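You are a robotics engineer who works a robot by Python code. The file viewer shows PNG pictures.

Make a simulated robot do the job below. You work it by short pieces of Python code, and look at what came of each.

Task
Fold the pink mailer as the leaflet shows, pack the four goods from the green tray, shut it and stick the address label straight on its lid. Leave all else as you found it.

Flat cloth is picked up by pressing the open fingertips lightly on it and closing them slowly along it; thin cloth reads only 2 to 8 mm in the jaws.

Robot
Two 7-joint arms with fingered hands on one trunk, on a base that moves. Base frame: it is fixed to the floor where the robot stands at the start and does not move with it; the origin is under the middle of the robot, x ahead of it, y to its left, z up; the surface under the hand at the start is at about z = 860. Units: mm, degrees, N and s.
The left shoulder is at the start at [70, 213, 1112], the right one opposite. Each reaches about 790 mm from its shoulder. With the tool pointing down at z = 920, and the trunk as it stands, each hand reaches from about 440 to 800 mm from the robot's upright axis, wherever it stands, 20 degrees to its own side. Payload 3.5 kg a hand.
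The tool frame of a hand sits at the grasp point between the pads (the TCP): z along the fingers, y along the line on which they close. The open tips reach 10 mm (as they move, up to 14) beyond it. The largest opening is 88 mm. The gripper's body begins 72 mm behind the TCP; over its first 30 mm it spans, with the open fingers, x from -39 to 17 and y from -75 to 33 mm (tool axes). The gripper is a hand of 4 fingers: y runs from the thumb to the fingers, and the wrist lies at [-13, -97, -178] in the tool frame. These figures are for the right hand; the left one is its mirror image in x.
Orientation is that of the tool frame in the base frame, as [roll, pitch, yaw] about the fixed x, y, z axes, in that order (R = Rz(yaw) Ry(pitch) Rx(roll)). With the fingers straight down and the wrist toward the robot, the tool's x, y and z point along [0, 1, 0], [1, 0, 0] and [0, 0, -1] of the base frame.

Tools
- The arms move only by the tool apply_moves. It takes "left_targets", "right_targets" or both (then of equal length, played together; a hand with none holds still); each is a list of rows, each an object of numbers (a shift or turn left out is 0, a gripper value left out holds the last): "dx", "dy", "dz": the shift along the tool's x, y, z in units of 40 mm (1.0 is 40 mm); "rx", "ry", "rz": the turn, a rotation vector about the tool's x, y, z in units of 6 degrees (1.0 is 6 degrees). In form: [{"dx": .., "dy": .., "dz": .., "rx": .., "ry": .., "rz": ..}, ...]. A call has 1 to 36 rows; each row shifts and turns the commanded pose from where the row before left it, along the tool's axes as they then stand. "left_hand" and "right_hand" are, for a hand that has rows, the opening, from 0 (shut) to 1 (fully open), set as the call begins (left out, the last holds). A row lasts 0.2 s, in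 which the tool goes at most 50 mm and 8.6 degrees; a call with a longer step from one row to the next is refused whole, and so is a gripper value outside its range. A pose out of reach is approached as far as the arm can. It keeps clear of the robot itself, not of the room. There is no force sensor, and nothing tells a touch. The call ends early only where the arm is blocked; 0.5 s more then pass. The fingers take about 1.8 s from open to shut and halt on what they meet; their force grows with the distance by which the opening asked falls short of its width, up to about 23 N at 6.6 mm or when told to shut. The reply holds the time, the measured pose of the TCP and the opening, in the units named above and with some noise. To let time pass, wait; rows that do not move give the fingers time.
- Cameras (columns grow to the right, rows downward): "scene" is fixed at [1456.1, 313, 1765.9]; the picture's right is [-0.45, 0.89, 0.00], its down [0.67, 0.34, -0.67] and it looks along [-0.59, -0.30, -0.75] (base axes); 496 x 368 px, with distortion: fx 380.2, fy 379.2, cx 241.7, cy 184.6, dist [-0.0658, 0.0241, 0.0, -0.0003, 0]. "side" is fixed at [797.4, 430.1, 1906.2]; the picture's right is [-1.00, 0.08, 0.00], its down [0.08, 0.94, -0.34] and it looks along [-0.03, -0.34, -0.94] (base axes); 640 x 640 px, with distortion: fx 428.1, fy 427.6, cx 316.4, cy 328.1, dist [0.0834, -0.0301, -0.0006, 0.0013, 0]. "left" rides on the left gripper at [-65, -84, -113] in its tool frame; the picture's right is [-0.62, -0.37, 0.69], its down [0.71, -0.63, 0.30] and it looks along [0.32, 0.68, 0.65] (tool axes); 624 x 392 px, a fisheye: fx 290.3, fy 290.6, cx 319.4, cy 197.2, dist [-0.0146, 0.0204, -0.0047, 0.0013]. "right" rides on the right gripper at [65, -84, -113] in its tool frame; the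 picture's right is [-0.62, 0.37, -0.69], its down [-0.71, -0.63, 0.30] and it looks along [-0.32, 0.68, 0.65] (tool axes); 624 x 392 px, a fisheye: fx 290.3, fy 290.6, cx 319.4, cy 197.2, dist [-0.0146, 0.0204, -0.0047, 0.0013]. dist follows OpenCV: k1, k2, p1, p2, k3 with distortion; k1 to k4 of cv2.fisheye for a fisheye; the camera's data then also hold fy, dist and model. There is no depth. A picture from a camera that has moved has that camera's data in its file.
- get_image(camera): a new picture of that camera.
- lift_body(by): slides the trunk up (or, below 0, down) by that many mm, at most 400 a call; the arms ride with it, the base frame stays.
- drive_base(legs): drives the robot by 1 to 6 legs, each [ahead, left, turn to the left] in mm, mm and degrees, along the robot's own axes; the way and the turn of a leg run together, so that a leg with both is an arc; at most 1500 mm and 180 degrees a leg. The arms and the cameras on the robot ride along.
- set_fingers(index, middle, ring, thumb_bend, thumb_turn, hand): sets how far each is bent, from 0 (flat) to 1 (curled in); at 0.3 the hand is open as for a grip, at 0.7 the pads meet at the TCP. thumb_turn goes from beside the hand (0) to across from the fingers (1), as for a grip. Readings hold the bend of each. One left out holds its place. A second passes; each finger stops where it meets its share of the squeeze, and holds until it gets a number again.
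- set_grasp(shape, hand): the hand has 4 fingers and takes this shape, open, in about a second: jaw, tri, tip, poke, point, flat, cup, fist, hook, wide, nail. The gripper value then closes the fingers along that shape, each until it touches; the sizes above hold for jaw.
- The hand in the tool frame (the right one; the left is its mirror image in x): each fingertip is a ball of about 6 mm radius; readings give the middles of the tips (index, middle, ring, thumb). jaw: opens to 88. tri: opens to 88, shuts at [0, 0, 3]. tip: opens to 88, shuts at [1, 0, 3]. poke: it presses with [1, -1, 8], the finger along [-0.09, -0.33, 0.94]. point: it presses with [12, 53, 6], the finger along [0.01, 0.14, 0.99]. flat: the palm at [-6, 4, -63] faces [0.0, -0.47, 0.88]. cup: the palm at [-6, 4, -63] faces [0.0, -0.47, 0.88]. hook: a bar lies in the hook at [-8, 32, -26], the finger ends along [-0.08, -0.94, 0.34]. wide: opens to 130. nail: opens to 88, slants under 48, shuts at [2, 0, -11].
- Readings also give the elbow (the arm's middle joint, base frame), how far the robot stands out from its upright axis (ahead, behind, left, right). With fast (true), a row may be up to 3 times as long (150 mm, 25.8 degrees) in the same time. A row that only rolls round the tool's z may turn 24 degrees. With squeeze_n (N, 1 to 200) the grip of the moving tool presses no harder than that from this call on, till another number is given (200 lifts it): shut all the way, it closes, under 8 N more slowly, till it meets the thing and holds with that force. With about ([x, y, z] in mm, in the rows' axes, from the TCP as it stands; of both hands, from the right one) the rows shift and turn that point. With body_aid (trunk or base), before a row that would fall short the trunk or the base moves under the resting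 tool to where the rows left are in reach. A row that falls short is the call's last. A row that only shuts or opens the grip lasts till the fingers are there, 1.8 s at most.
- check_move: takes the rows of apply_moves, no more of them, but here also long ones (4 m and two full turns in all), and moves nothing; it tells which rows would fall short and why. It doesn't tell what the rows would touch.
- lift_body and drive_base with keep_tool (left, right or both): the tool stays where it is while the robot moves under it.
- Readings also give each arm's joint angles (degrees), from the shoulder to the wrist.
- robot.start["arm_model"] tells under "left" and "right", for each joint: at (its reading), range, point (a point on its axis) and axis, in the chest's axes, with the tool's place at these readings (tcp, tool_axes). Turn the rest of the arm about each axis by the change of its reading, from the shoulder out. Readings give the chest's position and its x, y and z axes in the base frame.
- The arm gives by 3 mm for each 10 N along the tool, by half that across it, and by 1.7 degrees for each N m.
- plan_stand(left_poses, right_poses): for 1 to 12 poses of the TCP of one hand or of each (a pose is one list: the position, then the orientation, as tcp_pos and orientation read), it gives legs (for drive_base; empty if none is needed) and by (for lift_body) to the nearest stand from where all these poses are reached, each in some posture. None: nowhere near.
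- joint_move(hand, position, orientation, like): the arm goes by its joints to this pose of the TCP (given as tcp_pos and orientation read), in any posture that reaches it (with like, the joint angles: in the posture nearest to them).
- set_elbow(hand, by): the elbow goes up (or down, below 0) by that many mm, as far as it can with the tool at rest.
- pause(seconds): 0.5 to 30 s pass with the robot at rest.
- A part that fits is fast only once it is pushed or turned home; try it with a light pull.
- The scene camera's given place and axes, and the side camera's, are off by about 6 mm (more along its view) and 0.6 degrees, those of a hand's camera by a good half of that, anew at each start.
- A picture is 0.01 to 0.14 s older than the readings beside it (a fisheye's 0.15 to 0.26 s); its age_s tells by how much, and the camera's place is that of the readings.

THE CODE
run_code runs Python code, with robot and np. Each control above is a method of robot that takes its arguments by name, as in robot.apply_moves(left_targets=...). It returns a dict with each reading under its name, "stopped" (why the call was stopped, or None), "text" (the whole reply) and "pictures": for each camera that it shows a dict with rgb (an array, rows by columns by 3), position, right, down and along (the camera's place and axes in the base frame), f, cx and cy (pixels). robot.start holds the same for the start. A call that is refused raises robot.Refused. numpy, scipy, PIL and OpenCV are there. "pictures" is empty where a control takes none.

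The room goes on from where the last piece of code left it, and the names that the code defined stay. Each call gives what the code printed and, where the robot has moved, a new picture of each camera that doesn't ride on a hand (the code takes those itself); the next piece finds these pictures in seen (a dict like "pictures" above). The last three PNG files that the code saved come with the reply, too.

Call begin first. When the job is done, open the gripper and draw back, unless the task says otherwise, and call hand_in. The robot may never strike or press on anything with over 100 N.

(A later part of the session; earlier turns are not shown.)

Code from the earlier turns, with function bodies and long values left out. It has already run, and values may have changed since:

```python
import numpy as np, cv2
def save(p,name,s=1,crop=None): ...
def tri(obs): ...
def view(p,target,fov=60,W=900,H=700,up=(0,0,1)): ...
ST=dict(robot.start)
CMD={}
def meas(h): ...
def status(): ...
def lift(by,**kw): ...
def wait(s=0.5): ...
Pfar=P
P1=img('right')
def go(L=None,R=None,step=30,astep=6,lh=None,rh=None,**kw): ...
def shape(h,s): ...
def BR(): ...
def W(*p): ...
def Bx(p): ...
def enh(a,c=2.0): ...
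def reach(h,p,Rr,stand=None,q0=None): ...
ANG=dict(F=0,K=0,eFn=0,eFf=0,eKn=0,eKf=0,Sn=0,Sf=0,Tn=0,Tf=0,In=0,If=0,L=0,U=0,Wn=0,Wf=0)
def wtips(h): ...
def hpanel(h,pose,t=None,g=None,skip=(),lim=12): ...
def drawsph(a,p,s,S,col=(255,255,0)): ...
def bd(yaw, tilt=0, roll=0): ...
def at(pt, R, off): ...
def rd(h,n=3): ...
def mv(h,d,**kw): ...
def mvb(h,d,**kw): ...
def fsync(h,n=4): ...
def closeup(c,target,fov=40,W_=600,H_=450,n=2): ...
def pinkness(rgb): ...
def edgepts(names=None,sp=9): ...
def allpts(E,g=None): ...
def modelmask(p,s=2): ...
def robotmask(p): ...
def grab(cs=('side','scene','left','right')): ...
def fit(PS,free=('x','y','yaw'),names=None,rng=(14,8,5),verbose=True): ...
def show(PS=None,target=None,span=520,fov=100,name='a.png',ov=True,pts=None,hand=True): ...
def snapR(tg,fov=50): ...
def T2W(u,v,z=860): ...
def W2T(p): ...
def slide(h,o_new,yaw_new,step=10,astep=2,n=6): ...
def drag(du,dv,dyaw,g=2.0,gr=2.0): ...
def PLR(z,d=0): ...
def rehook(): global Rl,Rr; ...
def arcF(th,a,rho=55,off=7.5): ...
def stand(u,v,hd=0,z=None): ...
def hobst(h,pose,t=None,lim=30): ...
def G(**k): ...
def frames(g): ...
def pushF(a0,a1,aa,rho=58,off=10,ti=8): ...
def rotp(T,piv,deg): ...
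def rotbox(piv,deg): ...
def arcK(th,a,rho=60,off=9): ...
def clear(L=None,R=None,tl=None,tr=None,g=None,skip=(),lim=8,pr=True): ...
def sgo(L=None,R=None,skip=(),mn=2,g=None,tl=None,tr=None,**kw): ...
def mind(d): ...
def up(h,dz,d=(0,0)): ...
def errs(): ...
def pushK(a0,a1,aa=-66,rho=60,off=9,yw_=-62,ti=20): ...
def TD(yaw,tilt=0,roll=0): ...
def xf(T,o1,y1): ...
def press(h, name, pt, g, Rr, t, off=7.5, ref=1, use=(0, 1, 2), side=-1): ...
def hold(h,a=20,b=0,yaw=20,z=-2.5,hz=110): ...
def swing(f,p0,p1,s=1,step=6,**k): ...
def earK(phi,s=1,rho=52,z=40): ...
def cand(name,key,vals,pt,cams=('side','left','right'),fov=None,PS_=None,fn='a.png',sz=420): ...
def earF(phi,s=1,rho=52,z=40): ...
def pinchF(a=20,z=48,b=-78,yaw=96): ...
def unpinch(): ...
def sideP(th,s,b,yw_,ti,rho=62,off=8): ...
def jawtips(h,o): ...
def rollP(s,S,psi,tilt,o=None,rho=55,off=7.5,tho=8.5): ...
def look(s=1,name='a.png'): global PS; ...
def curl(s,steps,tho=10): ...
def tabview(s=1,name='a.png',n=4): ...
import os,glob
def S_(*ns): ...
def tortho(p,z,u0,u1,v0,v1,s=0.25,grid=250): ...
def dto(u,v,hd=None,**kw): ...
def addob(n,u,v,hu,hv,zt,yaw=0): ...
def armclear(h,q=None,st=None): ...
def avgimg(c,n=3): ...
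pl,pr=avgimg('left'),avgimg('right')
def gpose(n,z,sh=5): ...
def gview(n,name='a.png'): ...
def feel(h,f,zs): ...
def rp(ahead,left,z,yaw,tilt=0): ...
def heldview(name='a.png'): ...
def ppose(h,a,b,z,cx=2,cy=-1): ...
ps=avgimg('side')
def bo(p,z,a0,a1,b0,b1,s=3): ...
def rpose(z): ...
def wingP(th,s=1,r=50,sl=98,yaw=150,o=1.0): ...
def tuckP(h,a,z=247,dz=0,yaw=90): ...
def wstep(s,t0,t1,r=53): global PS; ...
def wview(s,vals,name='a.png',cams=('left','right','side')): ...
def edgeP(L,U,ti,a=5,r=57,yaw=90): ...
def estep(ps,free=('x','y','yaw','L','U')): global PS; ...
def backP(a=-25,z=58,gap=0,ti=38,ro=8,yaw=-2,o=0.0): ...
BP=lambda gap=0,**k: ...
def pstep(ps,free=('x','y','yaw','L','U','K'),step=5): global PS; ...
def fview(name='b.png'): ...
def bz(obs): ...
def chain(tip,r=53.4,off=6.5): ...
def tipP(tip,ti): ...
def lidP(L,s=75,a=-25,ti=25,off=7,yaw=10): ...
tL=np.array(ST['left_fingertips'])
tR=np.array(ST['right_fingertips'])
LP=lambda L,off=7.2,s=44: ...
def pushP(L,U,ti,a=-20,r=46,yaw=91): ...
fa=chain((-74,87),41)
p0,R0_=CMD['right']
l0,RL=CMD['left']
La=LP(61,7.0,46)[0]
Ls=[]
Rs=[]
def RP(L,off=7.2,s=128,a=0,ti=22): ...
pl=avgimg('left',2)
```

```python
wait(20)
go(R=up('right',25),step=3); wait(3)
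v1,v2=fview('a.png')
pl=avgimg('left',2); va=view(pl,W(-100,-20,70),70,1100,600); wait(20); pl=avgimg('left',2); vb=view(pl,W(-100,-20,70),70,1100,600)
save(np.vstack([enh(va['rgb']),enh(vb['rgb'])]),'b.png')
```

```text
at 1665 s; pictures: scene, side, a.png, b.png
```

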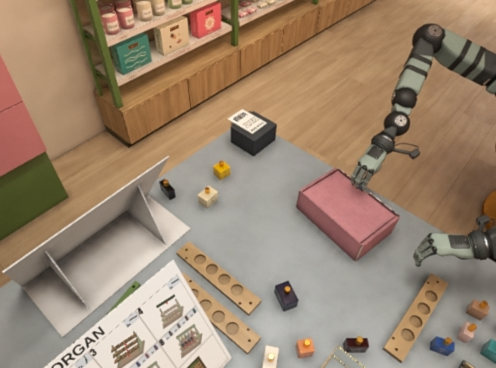

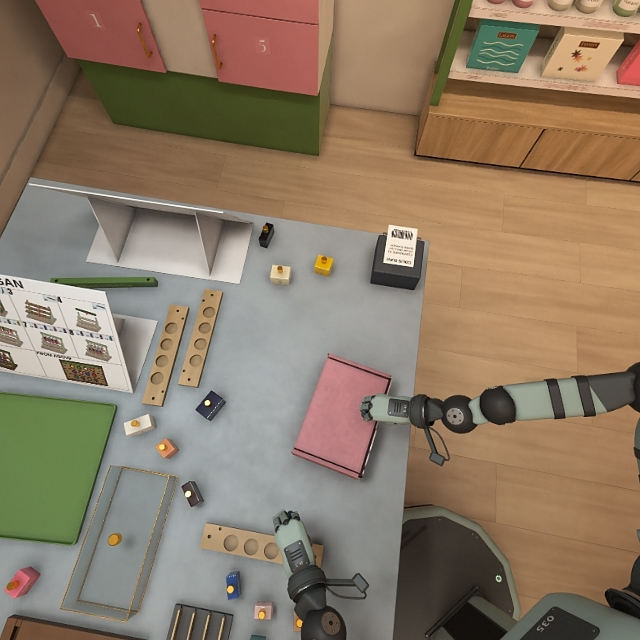

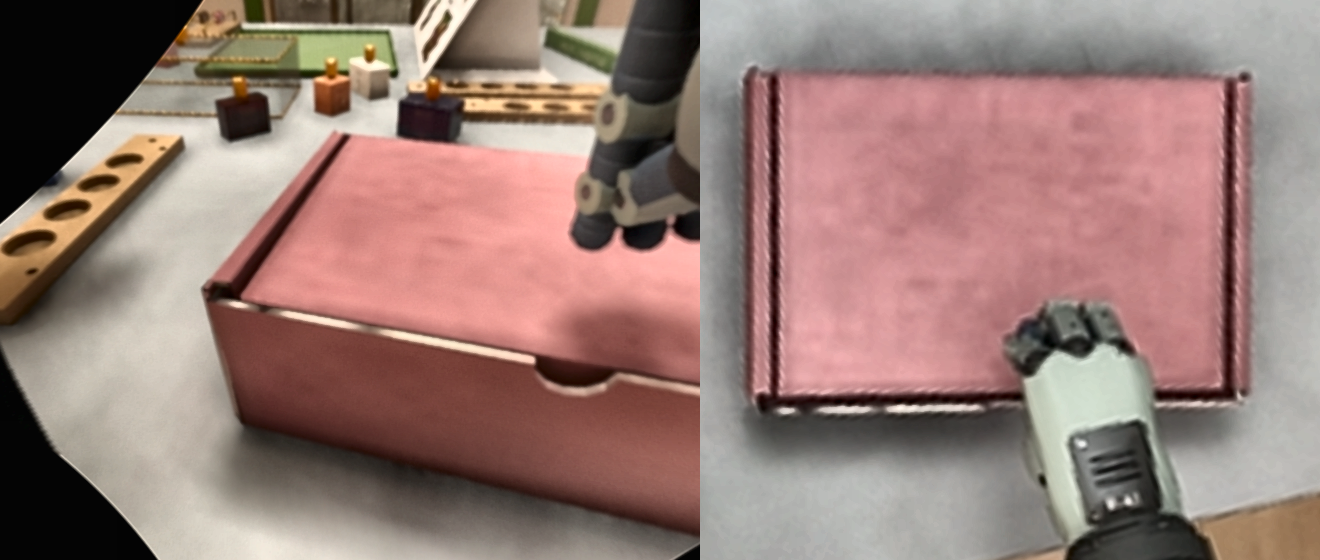

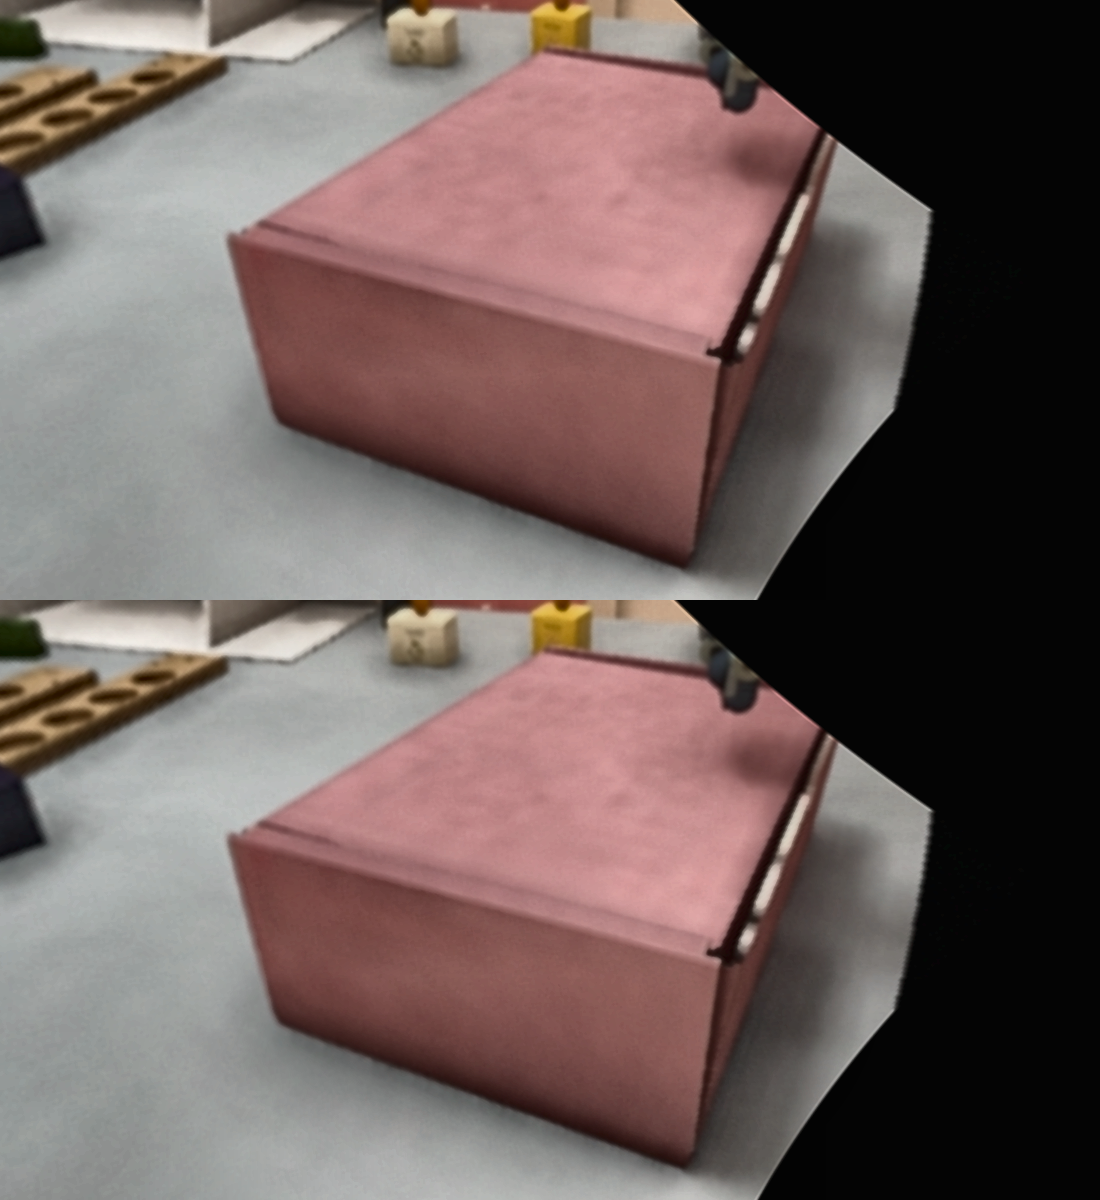

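```python
print([(f,os.path.getsize(f)) for f in glob.glob('*.png')])
for k,v in list(globals().items()):
    if isinstance(v,dict) and 'rgb' in v and 'position' in v: print(k,np.round(W2T(np.array(v['position'],float))),v['rgb'].shape)
    elif isinstance(v,list) and v and isinstance(v[0],dict) and 'rgb' in v[0]: print(k,len(v),[np.round(W2T(np.array(x['position'],float))).tolist() for x in v[:6]])
    elif isinstance(v,np.ndarray) and v.ndim==3 and v.shape[2]==3: print('arr',k,v.shape)
```

```text
[('r.png', 853889), ('a.png', 725639), ('c.png', 446873), ('s.png', 1516359), ('l.png', 833995), ('b.png', 912697)]
S0 [ 659.  621. 1906.] (640, 640, 3)
C0 [1326.  678. 1766.] (368, 496, 3)
L0 [ 343.  249. 1259.] (392, 624, 3)
Pfar [ 886. -435. 1173.] (392, 624, 3)
P1 [1063. -389. 1152.] (392, 624, 3)
P2 [1105. -267. 1420.] (392, 624, 3)
Ra [ 596.  310. 1261.] (392, 624, 3)
S0c [ 657.  617. 1903.] (640, 640, 3)
C0c [1317.  677. 1754.] (368, 496, 3)
R0c [ 482.   -8. 1268.] (392, 624, 3)
L0c [ 342.  253. 1257.] (392, 624, 3)
pl [ 573.  747. 1056.] (392, 624, 3)
pr [1145.  747. 1188.] (392, 624, 3)
SC 8 [[395.0, 719.0, 1333.0], [396.0, 298.0, 1332.0], [492.0, 767.0, 1386.0], [491.0, 250.0, 1383.0], [56.0, 1366.0, 1385.0], [461.0, 1045.0, 1382.0]]
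v1 [ 451.  529. 1038.] (560, 700, 3)
v2 [ 657.  617. 1903.] (560, 620, 3)
ps [ 657.  617. 1903.] (640, 640, 3)
TV 5 [[1343.0, 1050.0, 1386.0], [1371.0, 1084.0, 1362.0], [1118.0, 1086.0, 1357.0], [1401.0, 813.0, 1192.0], [1145.0, 747.0, 1188.0]]
va [ 573.  747. 1056.] (600, 1100, 3)
vb [ 573.  747. 1056.] (600, 1100, 3)
at 1665 s; pictures: none, as the robot has not moved
```

```python
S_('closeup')
save(np.vstack([view(p,T2W(1174,-20,1010),fov,1250,750)['rgb'] for p,fov in ((P1,68),(Pfar,55))]),'a.png')
```

```text
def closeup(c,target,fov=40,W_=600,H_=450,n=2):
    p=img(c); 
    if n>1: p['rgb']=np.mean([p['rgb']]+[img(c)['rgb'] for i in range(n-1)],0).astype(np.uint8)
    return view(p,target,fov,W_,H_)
at 1665 s; pictures: a.png
```

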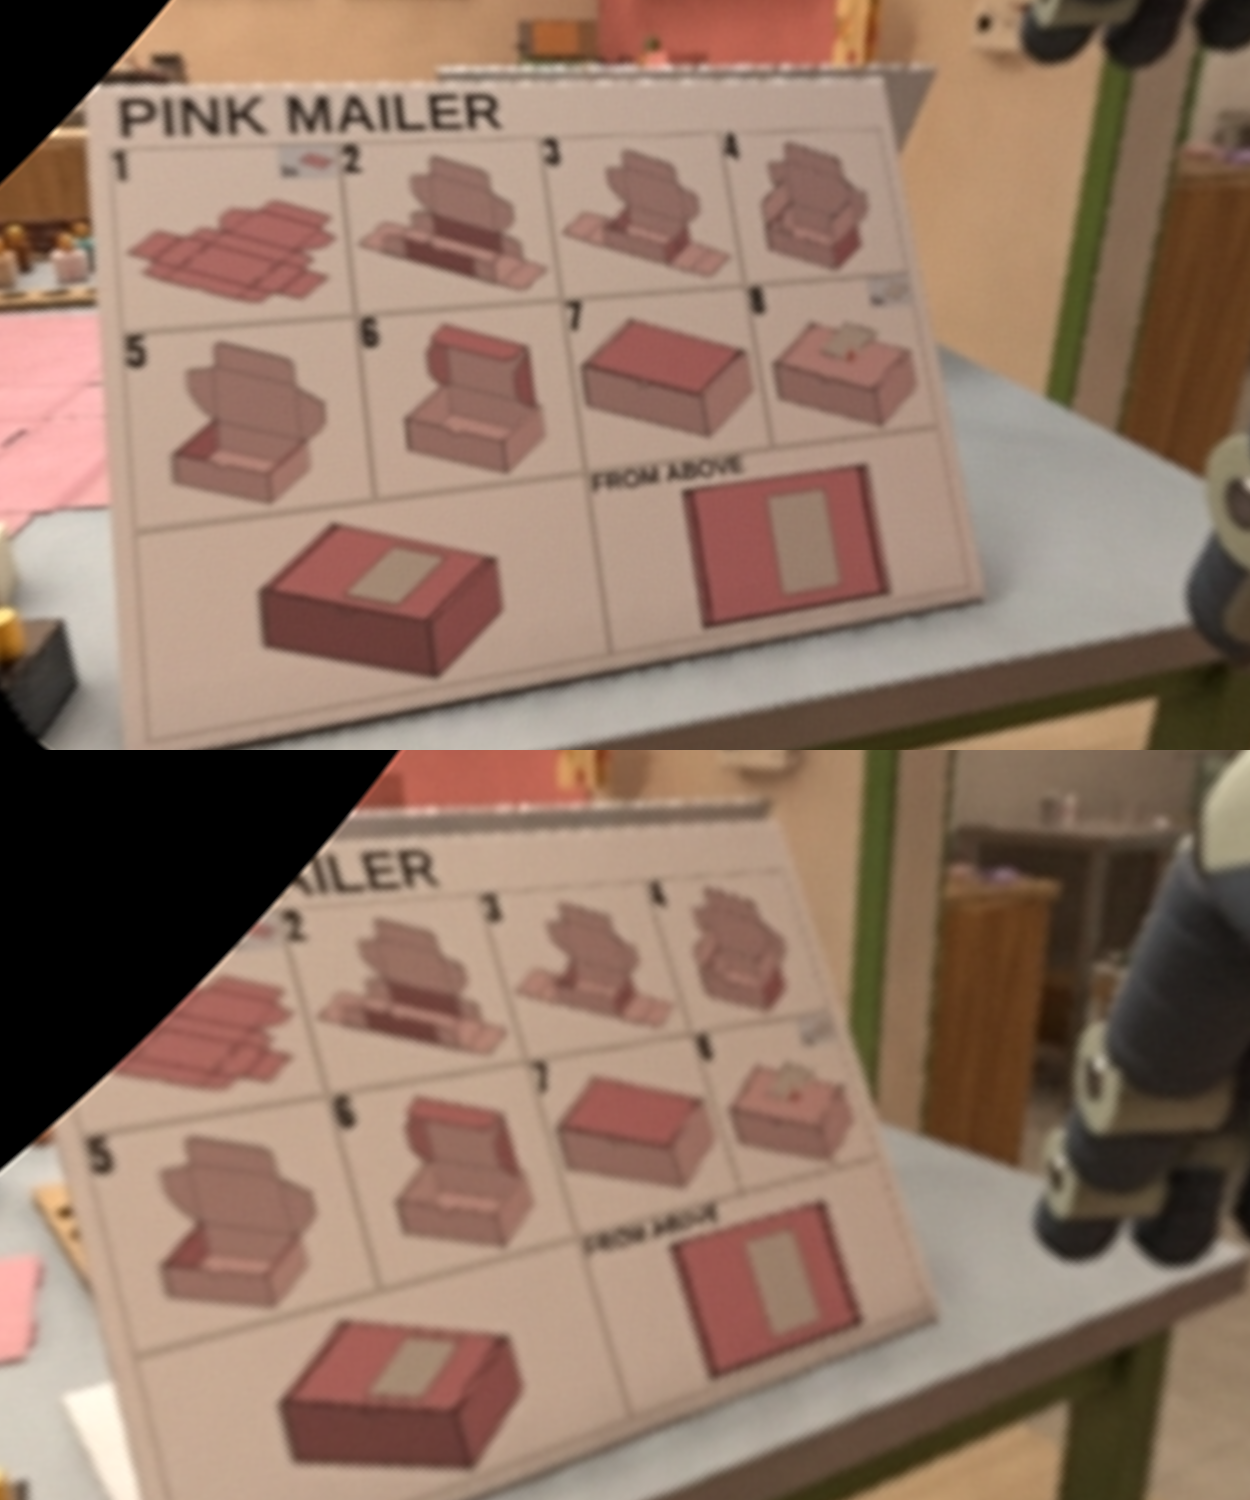

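```python
ANG.update(L=93.2,U=89,K=88.5,Wn=92,Wf=95)
sgo(L=[(W(-220,-20,200),bd(45,10))],R=[(W(120,-130,220),bd(110,10))],step=25,lh=0.8,rh=0.8); wait(1)
PS=grab(); fit(PS,free=('x','y','yaw','F','K'),rng=(6,4)); show(PS,W(0,0,70),320,'b.png')
sgo(L=[rp(480,260,1120,-35)],R=[rp(500,-200,1120,25,10)],step=25)
dto(60,700,0); dto(30,-120,15); status()
sgo(R=[(T2W(500,-150,1010),TD(10,25))],step=25); wait(1)
pr=avgimg('right'); ps=avgimg('side'); LV=[pr]
save(np.hstack([view(pr,T2W(540,0,920),62,760,600)['rgb'],tortho(ps,928,440,640,-100,120,3,20)[:600,:560]]),'a.png')
```

```text
fit {'x': (719.9, 0.2), 'y': (283.4, 0.2), 'yaw': (-115.3, 0.1), 'F': (87.3, 0.3), 'K': (88.9, 0.2)} n [247, 214, 207, 195] med 0.39
base [240.1, 661.3, -15.1]
  table uv [ 61.4 700.9] -0.2 None
base [-8.1, -118.3, -0.6]
  table uv [  22.7 -116.4] 14.3 None
left [ 473.3  142.9 1118.8] [179.9  -0.1  54.3] gap 72.5 err [0. 0. 0.] j [141  62  65 107  65 -21 -72] elb [ 175  343 1283]
right [ 489.  -319.5 1121.2] [170.    0.1 114.5] gap 73.5 err [0. 0. 0.] j [148  56  54 118  49  -5 -49] elb [ 168 -561 1312]
base [-8.1, -118.3, -0.6] chest [-7.4, -115.7, 1163.8] t 1683.3
['right hand would fall short: row 3 (row 3: joint 4 at its end (1 is at the shoulder); short by 11.0 mm and 3.0 degrees; the last pose is in reach with the trunk moved by 50.0 mm; with body_aid the robot looks for a place from which the rows are in reach)']
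Traceback (most recent call last):
  File "code177", line 6, in <module>
    sgo(R=[(T2W(500,-150,1010),TD(10,25))],step=25); wait(1)
    ~~~^^^^^^^^^^^^^^^^^^^^^^^^^^^^^^^^^^^^^^^^^^^^
RuntimeError: out of reach
at 1683 s; pictures: scene, side, a.png
```

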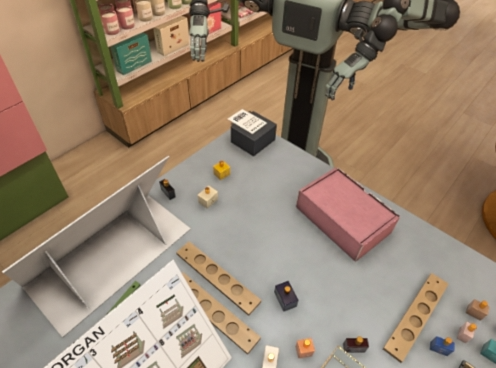

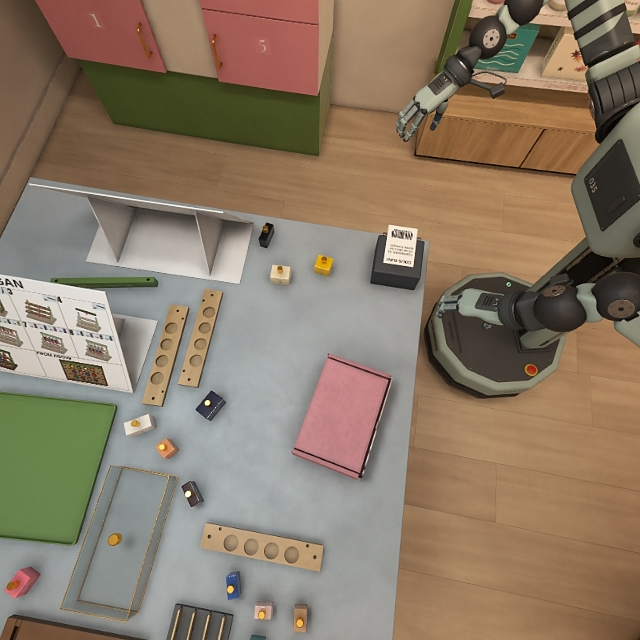

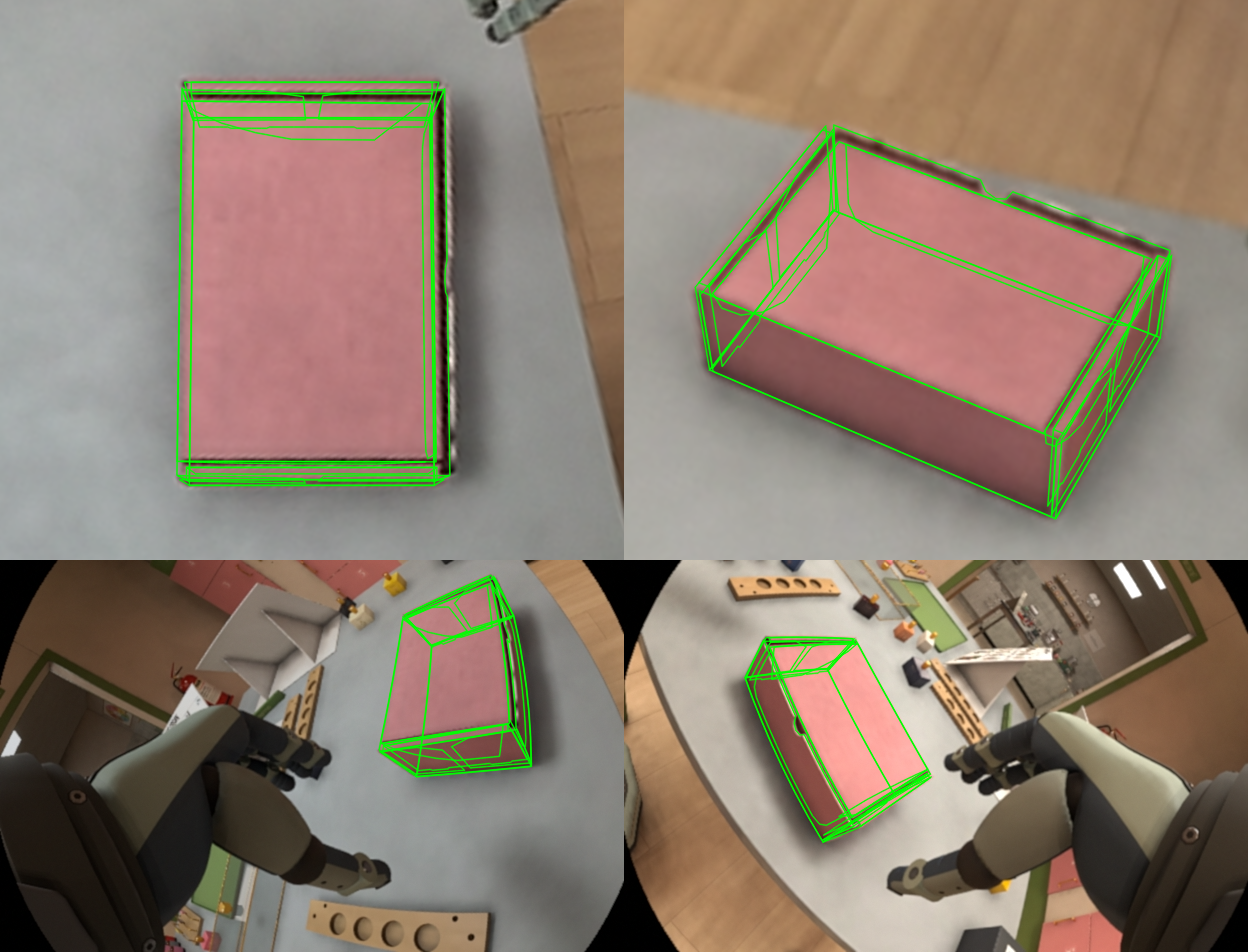

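```python
res=[]
for du in (600,660,720):
  for ang in (20,35,50):
    for dh in (0,12):
      for cz in (1050,1150):
        a=np.radians(ang); u,v=543-du*np.cos(a),-45-du*np.sin(a); st=stand(u,v,ang+dh,cz); q=[120,25,55,100,40,60,-25]; o2=[]
        for dv,z,ti in ((-90,928,85),(0,928,85),(0,1020,85)):
            m,q=reach('right',T2W(543,-45+dv,z),TD(90,ti),st,q); o2.append(round(m))
        res.append((min(o2),du,ang,dh,cz,o2,round(u),round(v),q.round()))
for r in sorted(res,key=lambda r:-r[0])[:8]: print(r)
```

```text
(20, 660, 20, 0, 1050, [20, 25, 37], -77, -271, array([ 71.,  17.,  95.,  44., -47., -45., -75.]))
(18, 600, 20, 0, 1150, [18, 30, 27], -21, -250, array([ 60.,  22.,  88.,  55., -57., -41., -81.]))
(17, 660, 20, 12, 1150, [17, 18, 33], -77, -271, array([ 55.,  31., 105.,  49., -51., -50., -81.]))
(15, 720, 20, 12, 1050, [24, 15, 34], -134, -291, array([ 67.,  26., 113.,  37., -35., -55., -82.]))
(10, 720, 35, 0, 1050, [10, 12, 31], -47, -458, array([ 71.,   9., 101.,  33., -40., -38., -86.]))
(9, 600, 35, 0, 1150, [9, 19, 21], 52, -389, array([ 65.,  27.,  74.,  71., -63., -16., -95.]))
(6, 600, 20, 12, 1050, [6, 16, 27], -21, -250, array([ 77.,  51.,  75.,  87., -57., -22., -84.]))
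(6, 600, 20, 12, 1150, [6, 19, 19], -21, -250, array([ 61.,  42.,  81.,  71., -65., -32., -83.]))
at 1683 s; pictures: none, as the robot has not moved
```

```python
dto(-25,-255,20); lift(1150-ST['chest position'][2])
sgo(L=[(T2W(480,150,975),TD(5,25))],R=[(T2W(620,-190,1000),TD(55,30))],step=25); wait(1); status(); print(armclear('left'),armclear('right'))
pr=avgimg('right'); pl=avgimg('left'); ps=avgimg('side'); LV=[pr,pl]
v1=view(pl,T2W(540,0,915),55,660,520); v2=view(pr,T2W(540,0,915),50,660,520)
save(np.hstack([v1['rgb'],v2['rgb']]),'a.png')
save(np.hstack([tortho(p,928,470,610,-80,100,3,20) for p in (ps,pl,pr)]),'b.png')
```

```text
base [-94.7, -236.0, 4.9]
  table uv [ -30.6 -252.4] 19.8 None
left [504.3  21.5 974.2] [154.9   0.   80.3] gap 72.5 err [ 1.9  0.4 -0.8] j [109  55  60 107  19  28 -66] elb [ 122  225 1200]
right [ 552.2 -344.5  999.8] [150.2   0.  129.8] gap 73.5 err [ 2.2 -1.  -0.2] j [113  50  50  98   1   4 -75] elb [ 213 -637 1216]
base [-94.7, -236.0, 4.9] chest [-88.6, -235.7, 1150.9] t 1690.6
{} {}
at 1691 s; pictures: scene, side, a.png, b.png
```

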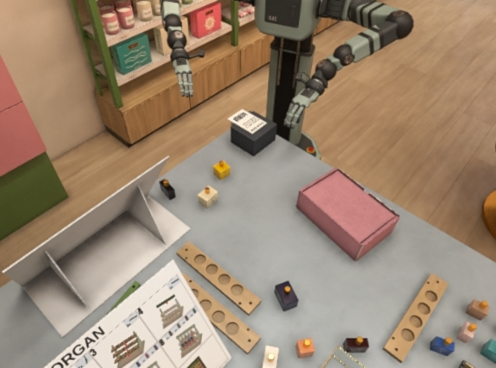

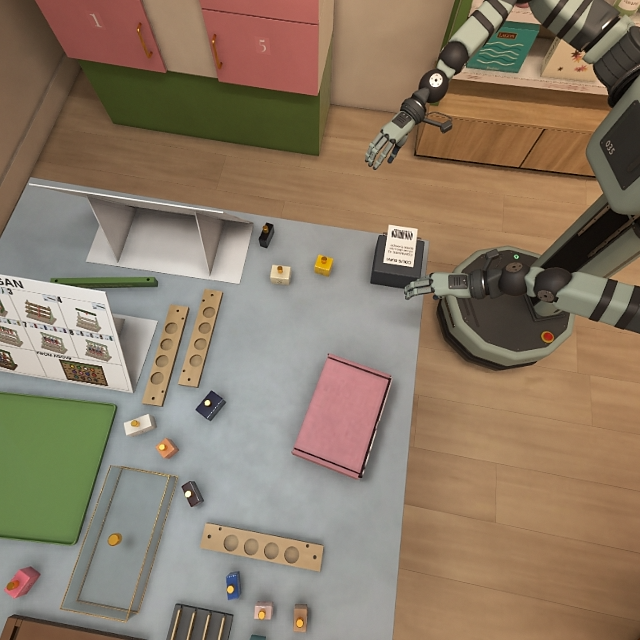

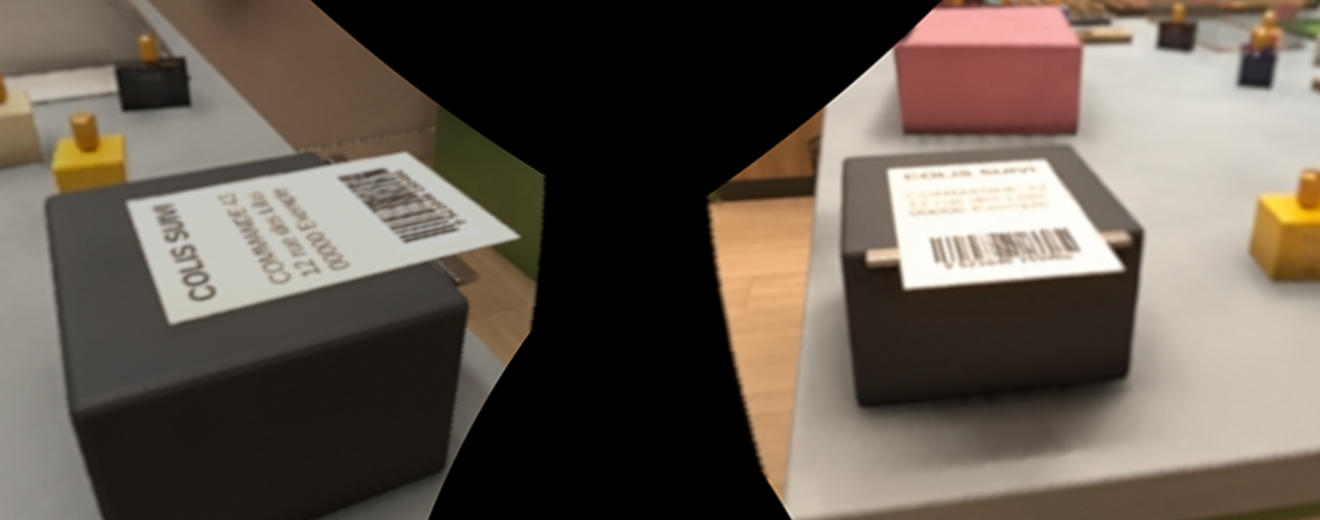

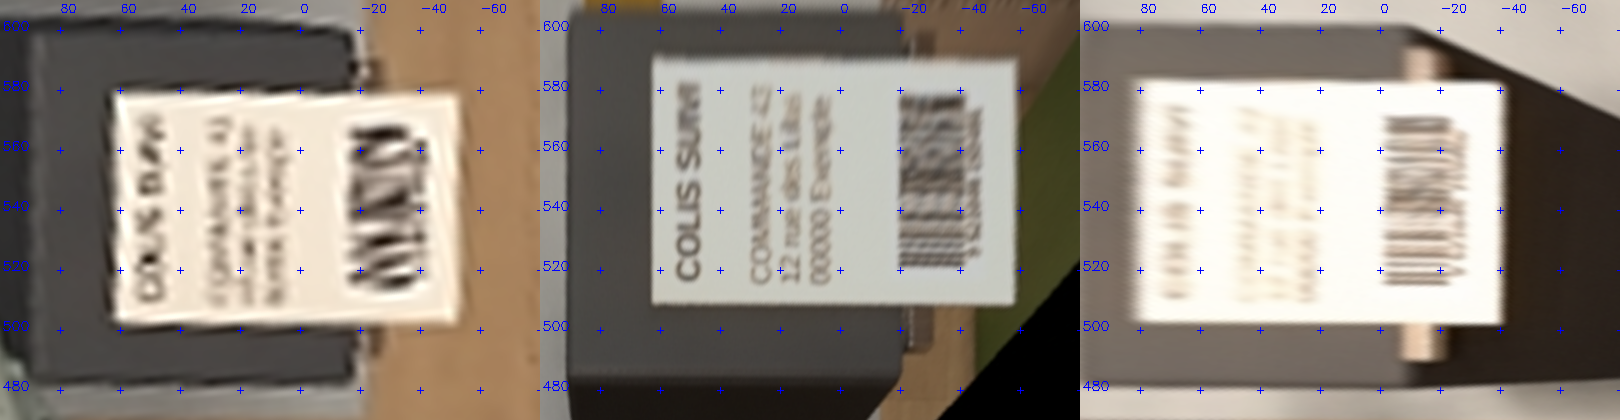

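```python
C=[]
for a,b in (((127,201),(386,160)),((171,324),(227,169)),((520,237),(244,289)),((408,152),(464,270)),((476,279),(208,265)),((467,305),(183,252))):
    X,e=tri([(v1,a),(v2,b)]); C.append(W2T(X)); print(W2T(X),np.round(e,1))
C=np.array(C[:4]); print(C.mean(0),[np.linalg.norm(C[i]-C[(i+1)%4]).round(1) for i in range(4)])
save(np.hstack([tortho(p,C[:,2].mean(),470,610,-80,100,3,20) for p in (ps,pl,pr)]),'b.png')
```

```text
[579.3  63.  933.7] [0.2 0.2]
[502.1  63.3 933.8] [0.6 0.6]
[501.5 -50.8 933.8] [0.3 0.3]
[577.3 -52.  934. ] [0.3 0.3]
[490.3 -26.3 930.9] [0.4 0.4]
[480.9 -16.1 931.3] [1.1 1.1]
[540.1   5.9 933.8] [np.float64(77.2), np.float64(114.1), np.float64(75.8), np.float64(114.9)]
at 1691 s; pictures: b.png
```

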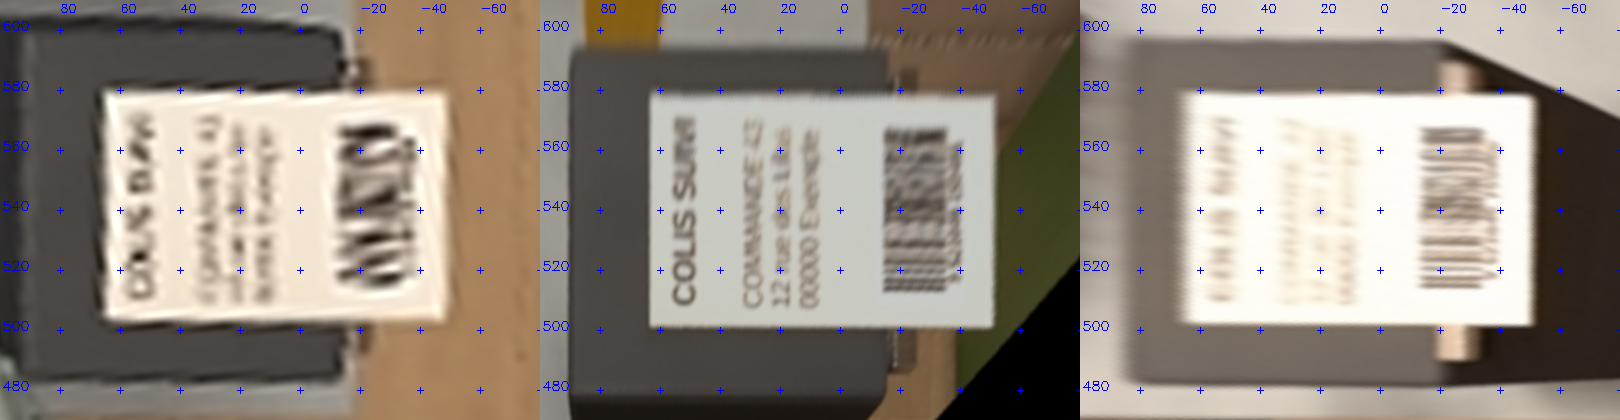

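```python
addob('disp',540,35,60,52,932); addob('lip',540,-20,50,6,932)
shape('right','tri'); wait(1); go(R=(None,None),rh=0.36); wait(1); tT=np.array(ST['right_fingertips']); print(tT,ST['right_finger_gap'])
LG=lambda v,z=934.5,ti=87: (T2W(539.5,v,z),TD(89.6,ti))
sgo(R=[(T2W(570,-170,985),TD(75,55)),LG(-140,950),LG(-100)],step=20,astep=5,tr=tT); wait(); print(armclear('right'),errs())
sgo(R=[LG(-66)],step=8,tr=tT); wait(); print(errs(),[W2T(t) for t in wtips('right')])
def lview(name='a.png',tg=None,fov=(40,70)):
    tg=T2W(540,-35,930) if tg is None else tg
    pr=avgimg('right',2); pl=avgimg('left',2); v1=view(pl,tg,fov[0],660,520); v2=view(pr,tg,fov[1],660,520)
    save(np.hstack([v1['rgb'],v2['rgb']]),name); return v1,v2
v1,v2=lview()
```

```text
[[  7.4  22.2   3. ]
 [ -7.   21.9   2.8]
 [-20.7  -5.4 -45.3]
 [  0.5 -22.8   2.9]] 32.7
{} {'left': [0.7, 0.8, -0.2], 'right': [2.0, -0.1, 0.4]}
{'left': [0.7, 0.9, -0.2], 'right': [1.8, 0.4, 0.5]} [array([533.8, -60.8, 957. ]), array([548.2, -61.2, 956.7]), array([ 561.2, -110.9,  932.1]), array([540.6, -63.5, 912.1])]
at 1704 s; pictures: scene, side, a.png
```

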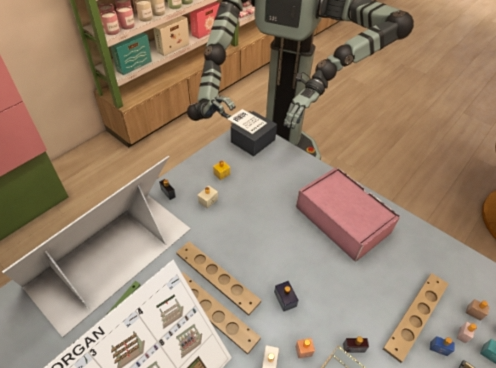

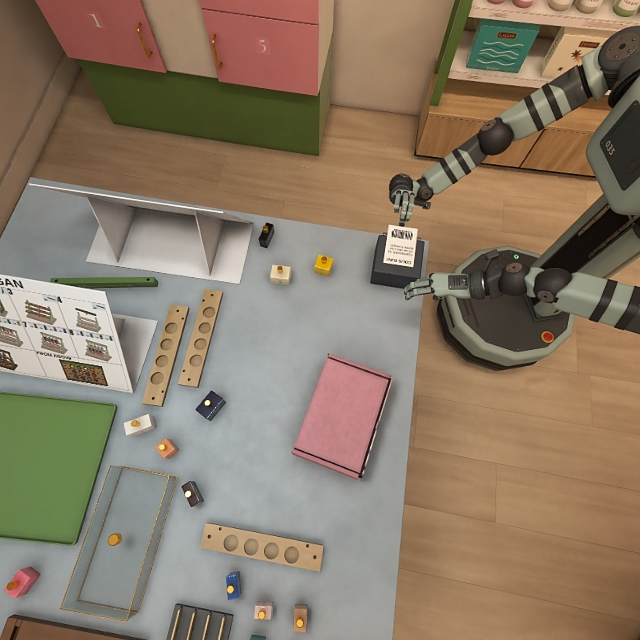

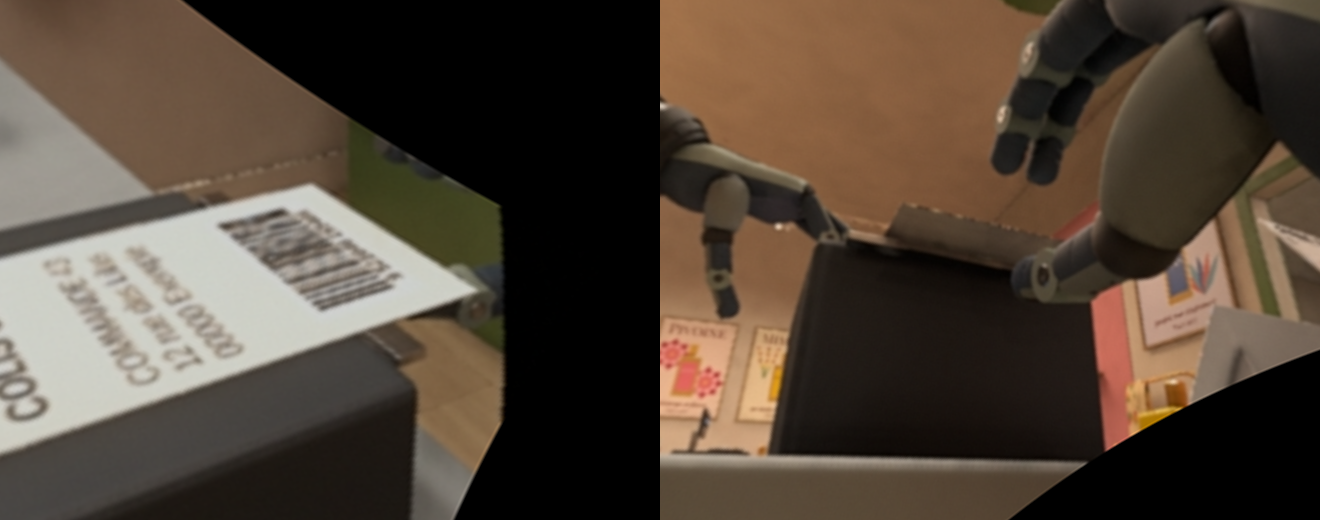

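```python
sgo(L=[(T2W(470,110,985),TD(-22,30))],step=15)
go(R=LG(-42),step=4); wait(); print(errs(),[W2T(t) for t in wtips('right')])
v1,v2=lview(fov=(45,60))
```

```text
{'left': [1.2, 1.0, -0.3], 'right': [0.9, 0.0, 1.2]} [array([533. , -37.5, 957.7]), array([547.4, -37.8, 957.4]), array([560.5, -87.5, 932.7]), array([539.8, -40.1, 912.8])]
at 1708 s; pictures: scene, side, a.png
```

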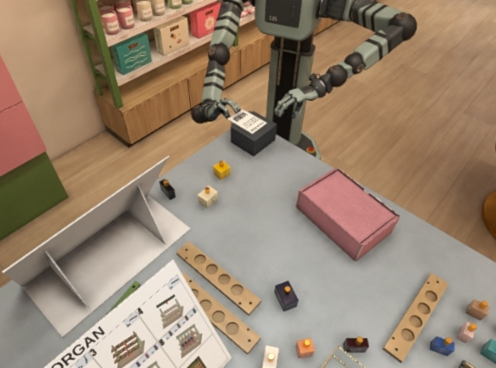

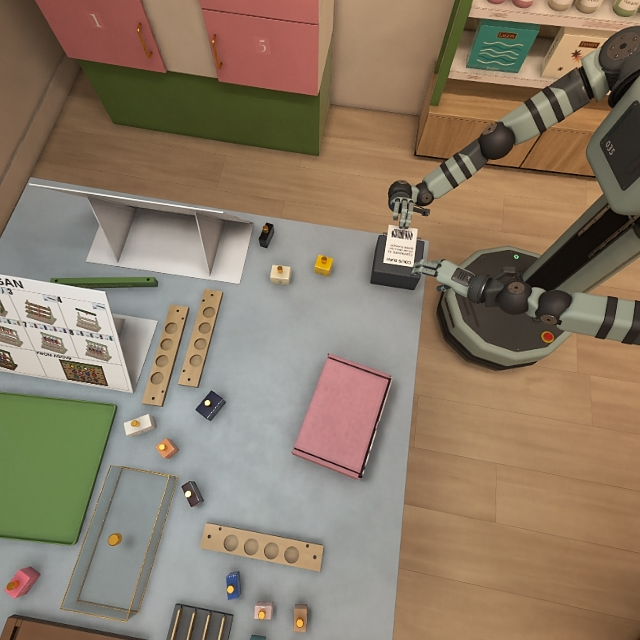

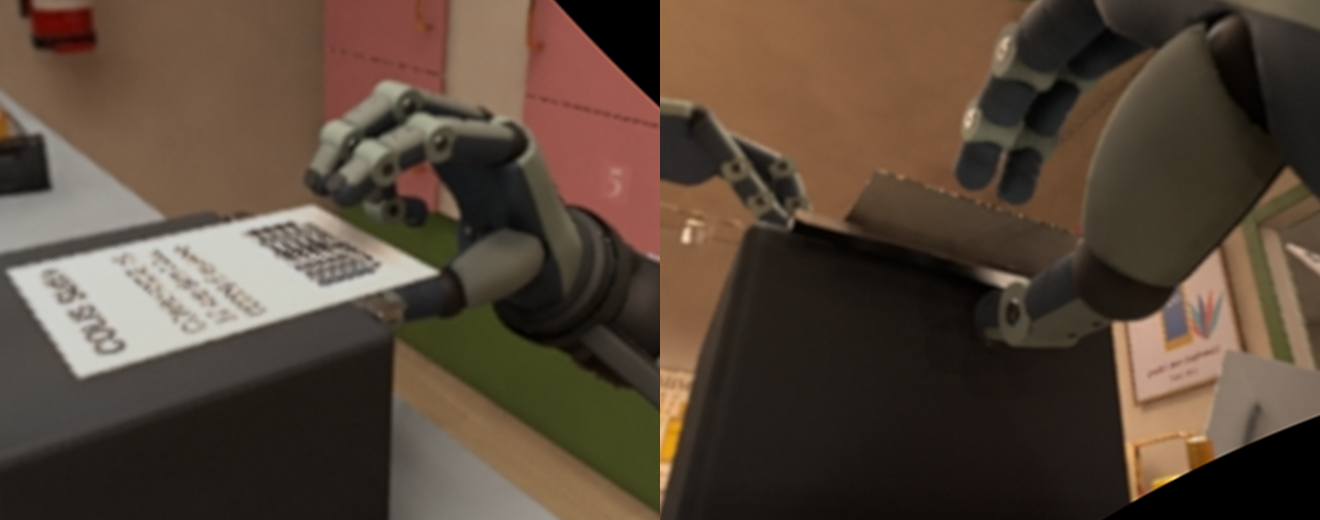

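```python
go(R=(None,None),rh=0.15,squeeze_n=12); wait(0.7); print(ST['right_finger_gap'],[W2T(t) for t in wtips('right')])
go(R=(None,None),rh=0.0,squeeze_n=12); wait(1); print(ST['right_finger_gap'],[W2T(t) for t in wtips('right')],np.array(ST['right_fingertips']),errs())
v1,v2=lview(fov=(45,60))
```

```text
12.7 [array([532.8, -36.8, 948.9]), array([547.2, -37.8, 948.4]), array([560.4, -90. , 932.6]), array([540.4, -40.2, 922.8])]
0.1 [array([533.2, -37.6, 939.1]), array([548.5, -38.6, 940.5]), array([560.7, -95.2, 933.7]), array([541.1, -40.3, 933. ])] [[  7.9   2.9   3.4]
 [ -7.4   4.2   2.5]
 [-20.6  -5.5 -53.4]
 [  0.   -3.3   1.1]] {'left': [1.3, -0.2, -0.9], 'right': [1.7, 0.3, 1.9]}
at 1713 s; pictures: scene, side, a.png
```

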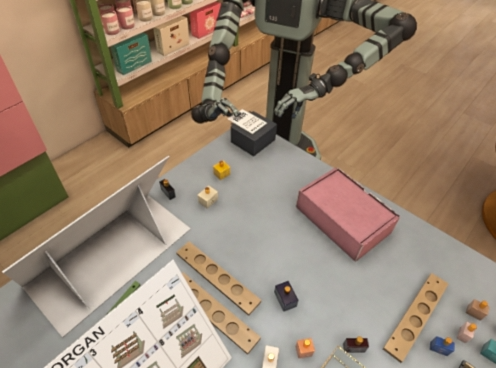

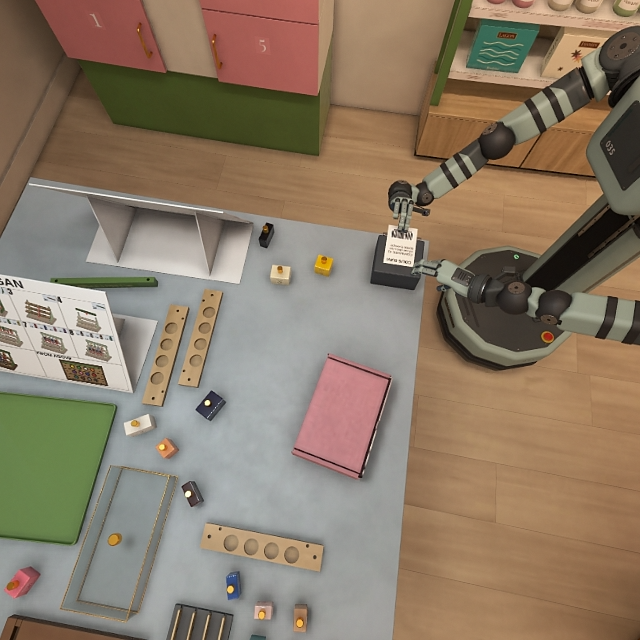

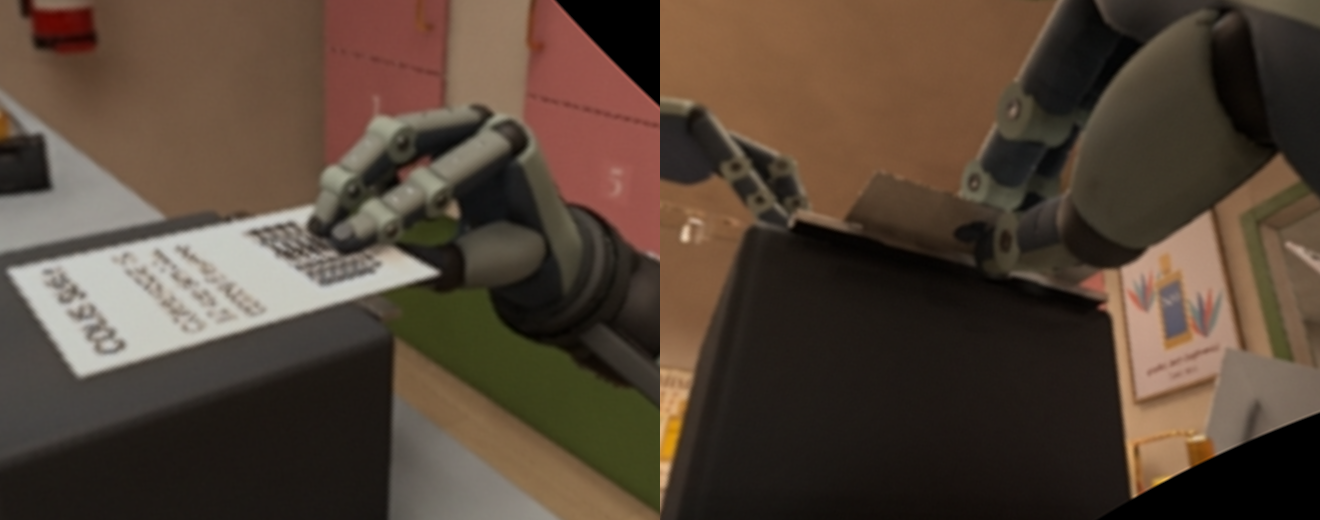

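```python
go(R=LG(-42,931.5),step=1.5); wait(0.7); print(ST['right_finger_gap'],[W2T(t) for t in wtips('right')],errs())
v1,v2=lview('b.png',fov=(45,60))
go(R=LG(-48,932),step=1.5); wait(0.7); print(ST['right_finger_gap'],[W2T(t) for t in wtips('right')],errs())
v1,v2=lview(fov=(45,60))
```

```text
0.1 [array([534.7, -37.9, 939.5]), array([547.1, -38.3, 938.9]), array([561.5, -96.8, 933.8]), array([540.7, -40.1, 931.5])] {'left': [1.0, -0.2, -0.8], 'right': [1.7, -0.6, 3.3]}
0.1 [array([533.1, -38.5, 938.3]), array([547.5, -38.6, 938.7]), array([560.1, -97.3, 932.5]), array([540.3, -41.3, 930.4])] {'left': [1.3, 0.6, -0.8], 'right': [1.5, 5.0, 1.6]}
at 1717 s; pictures: scene, side, b.png, a.png
```

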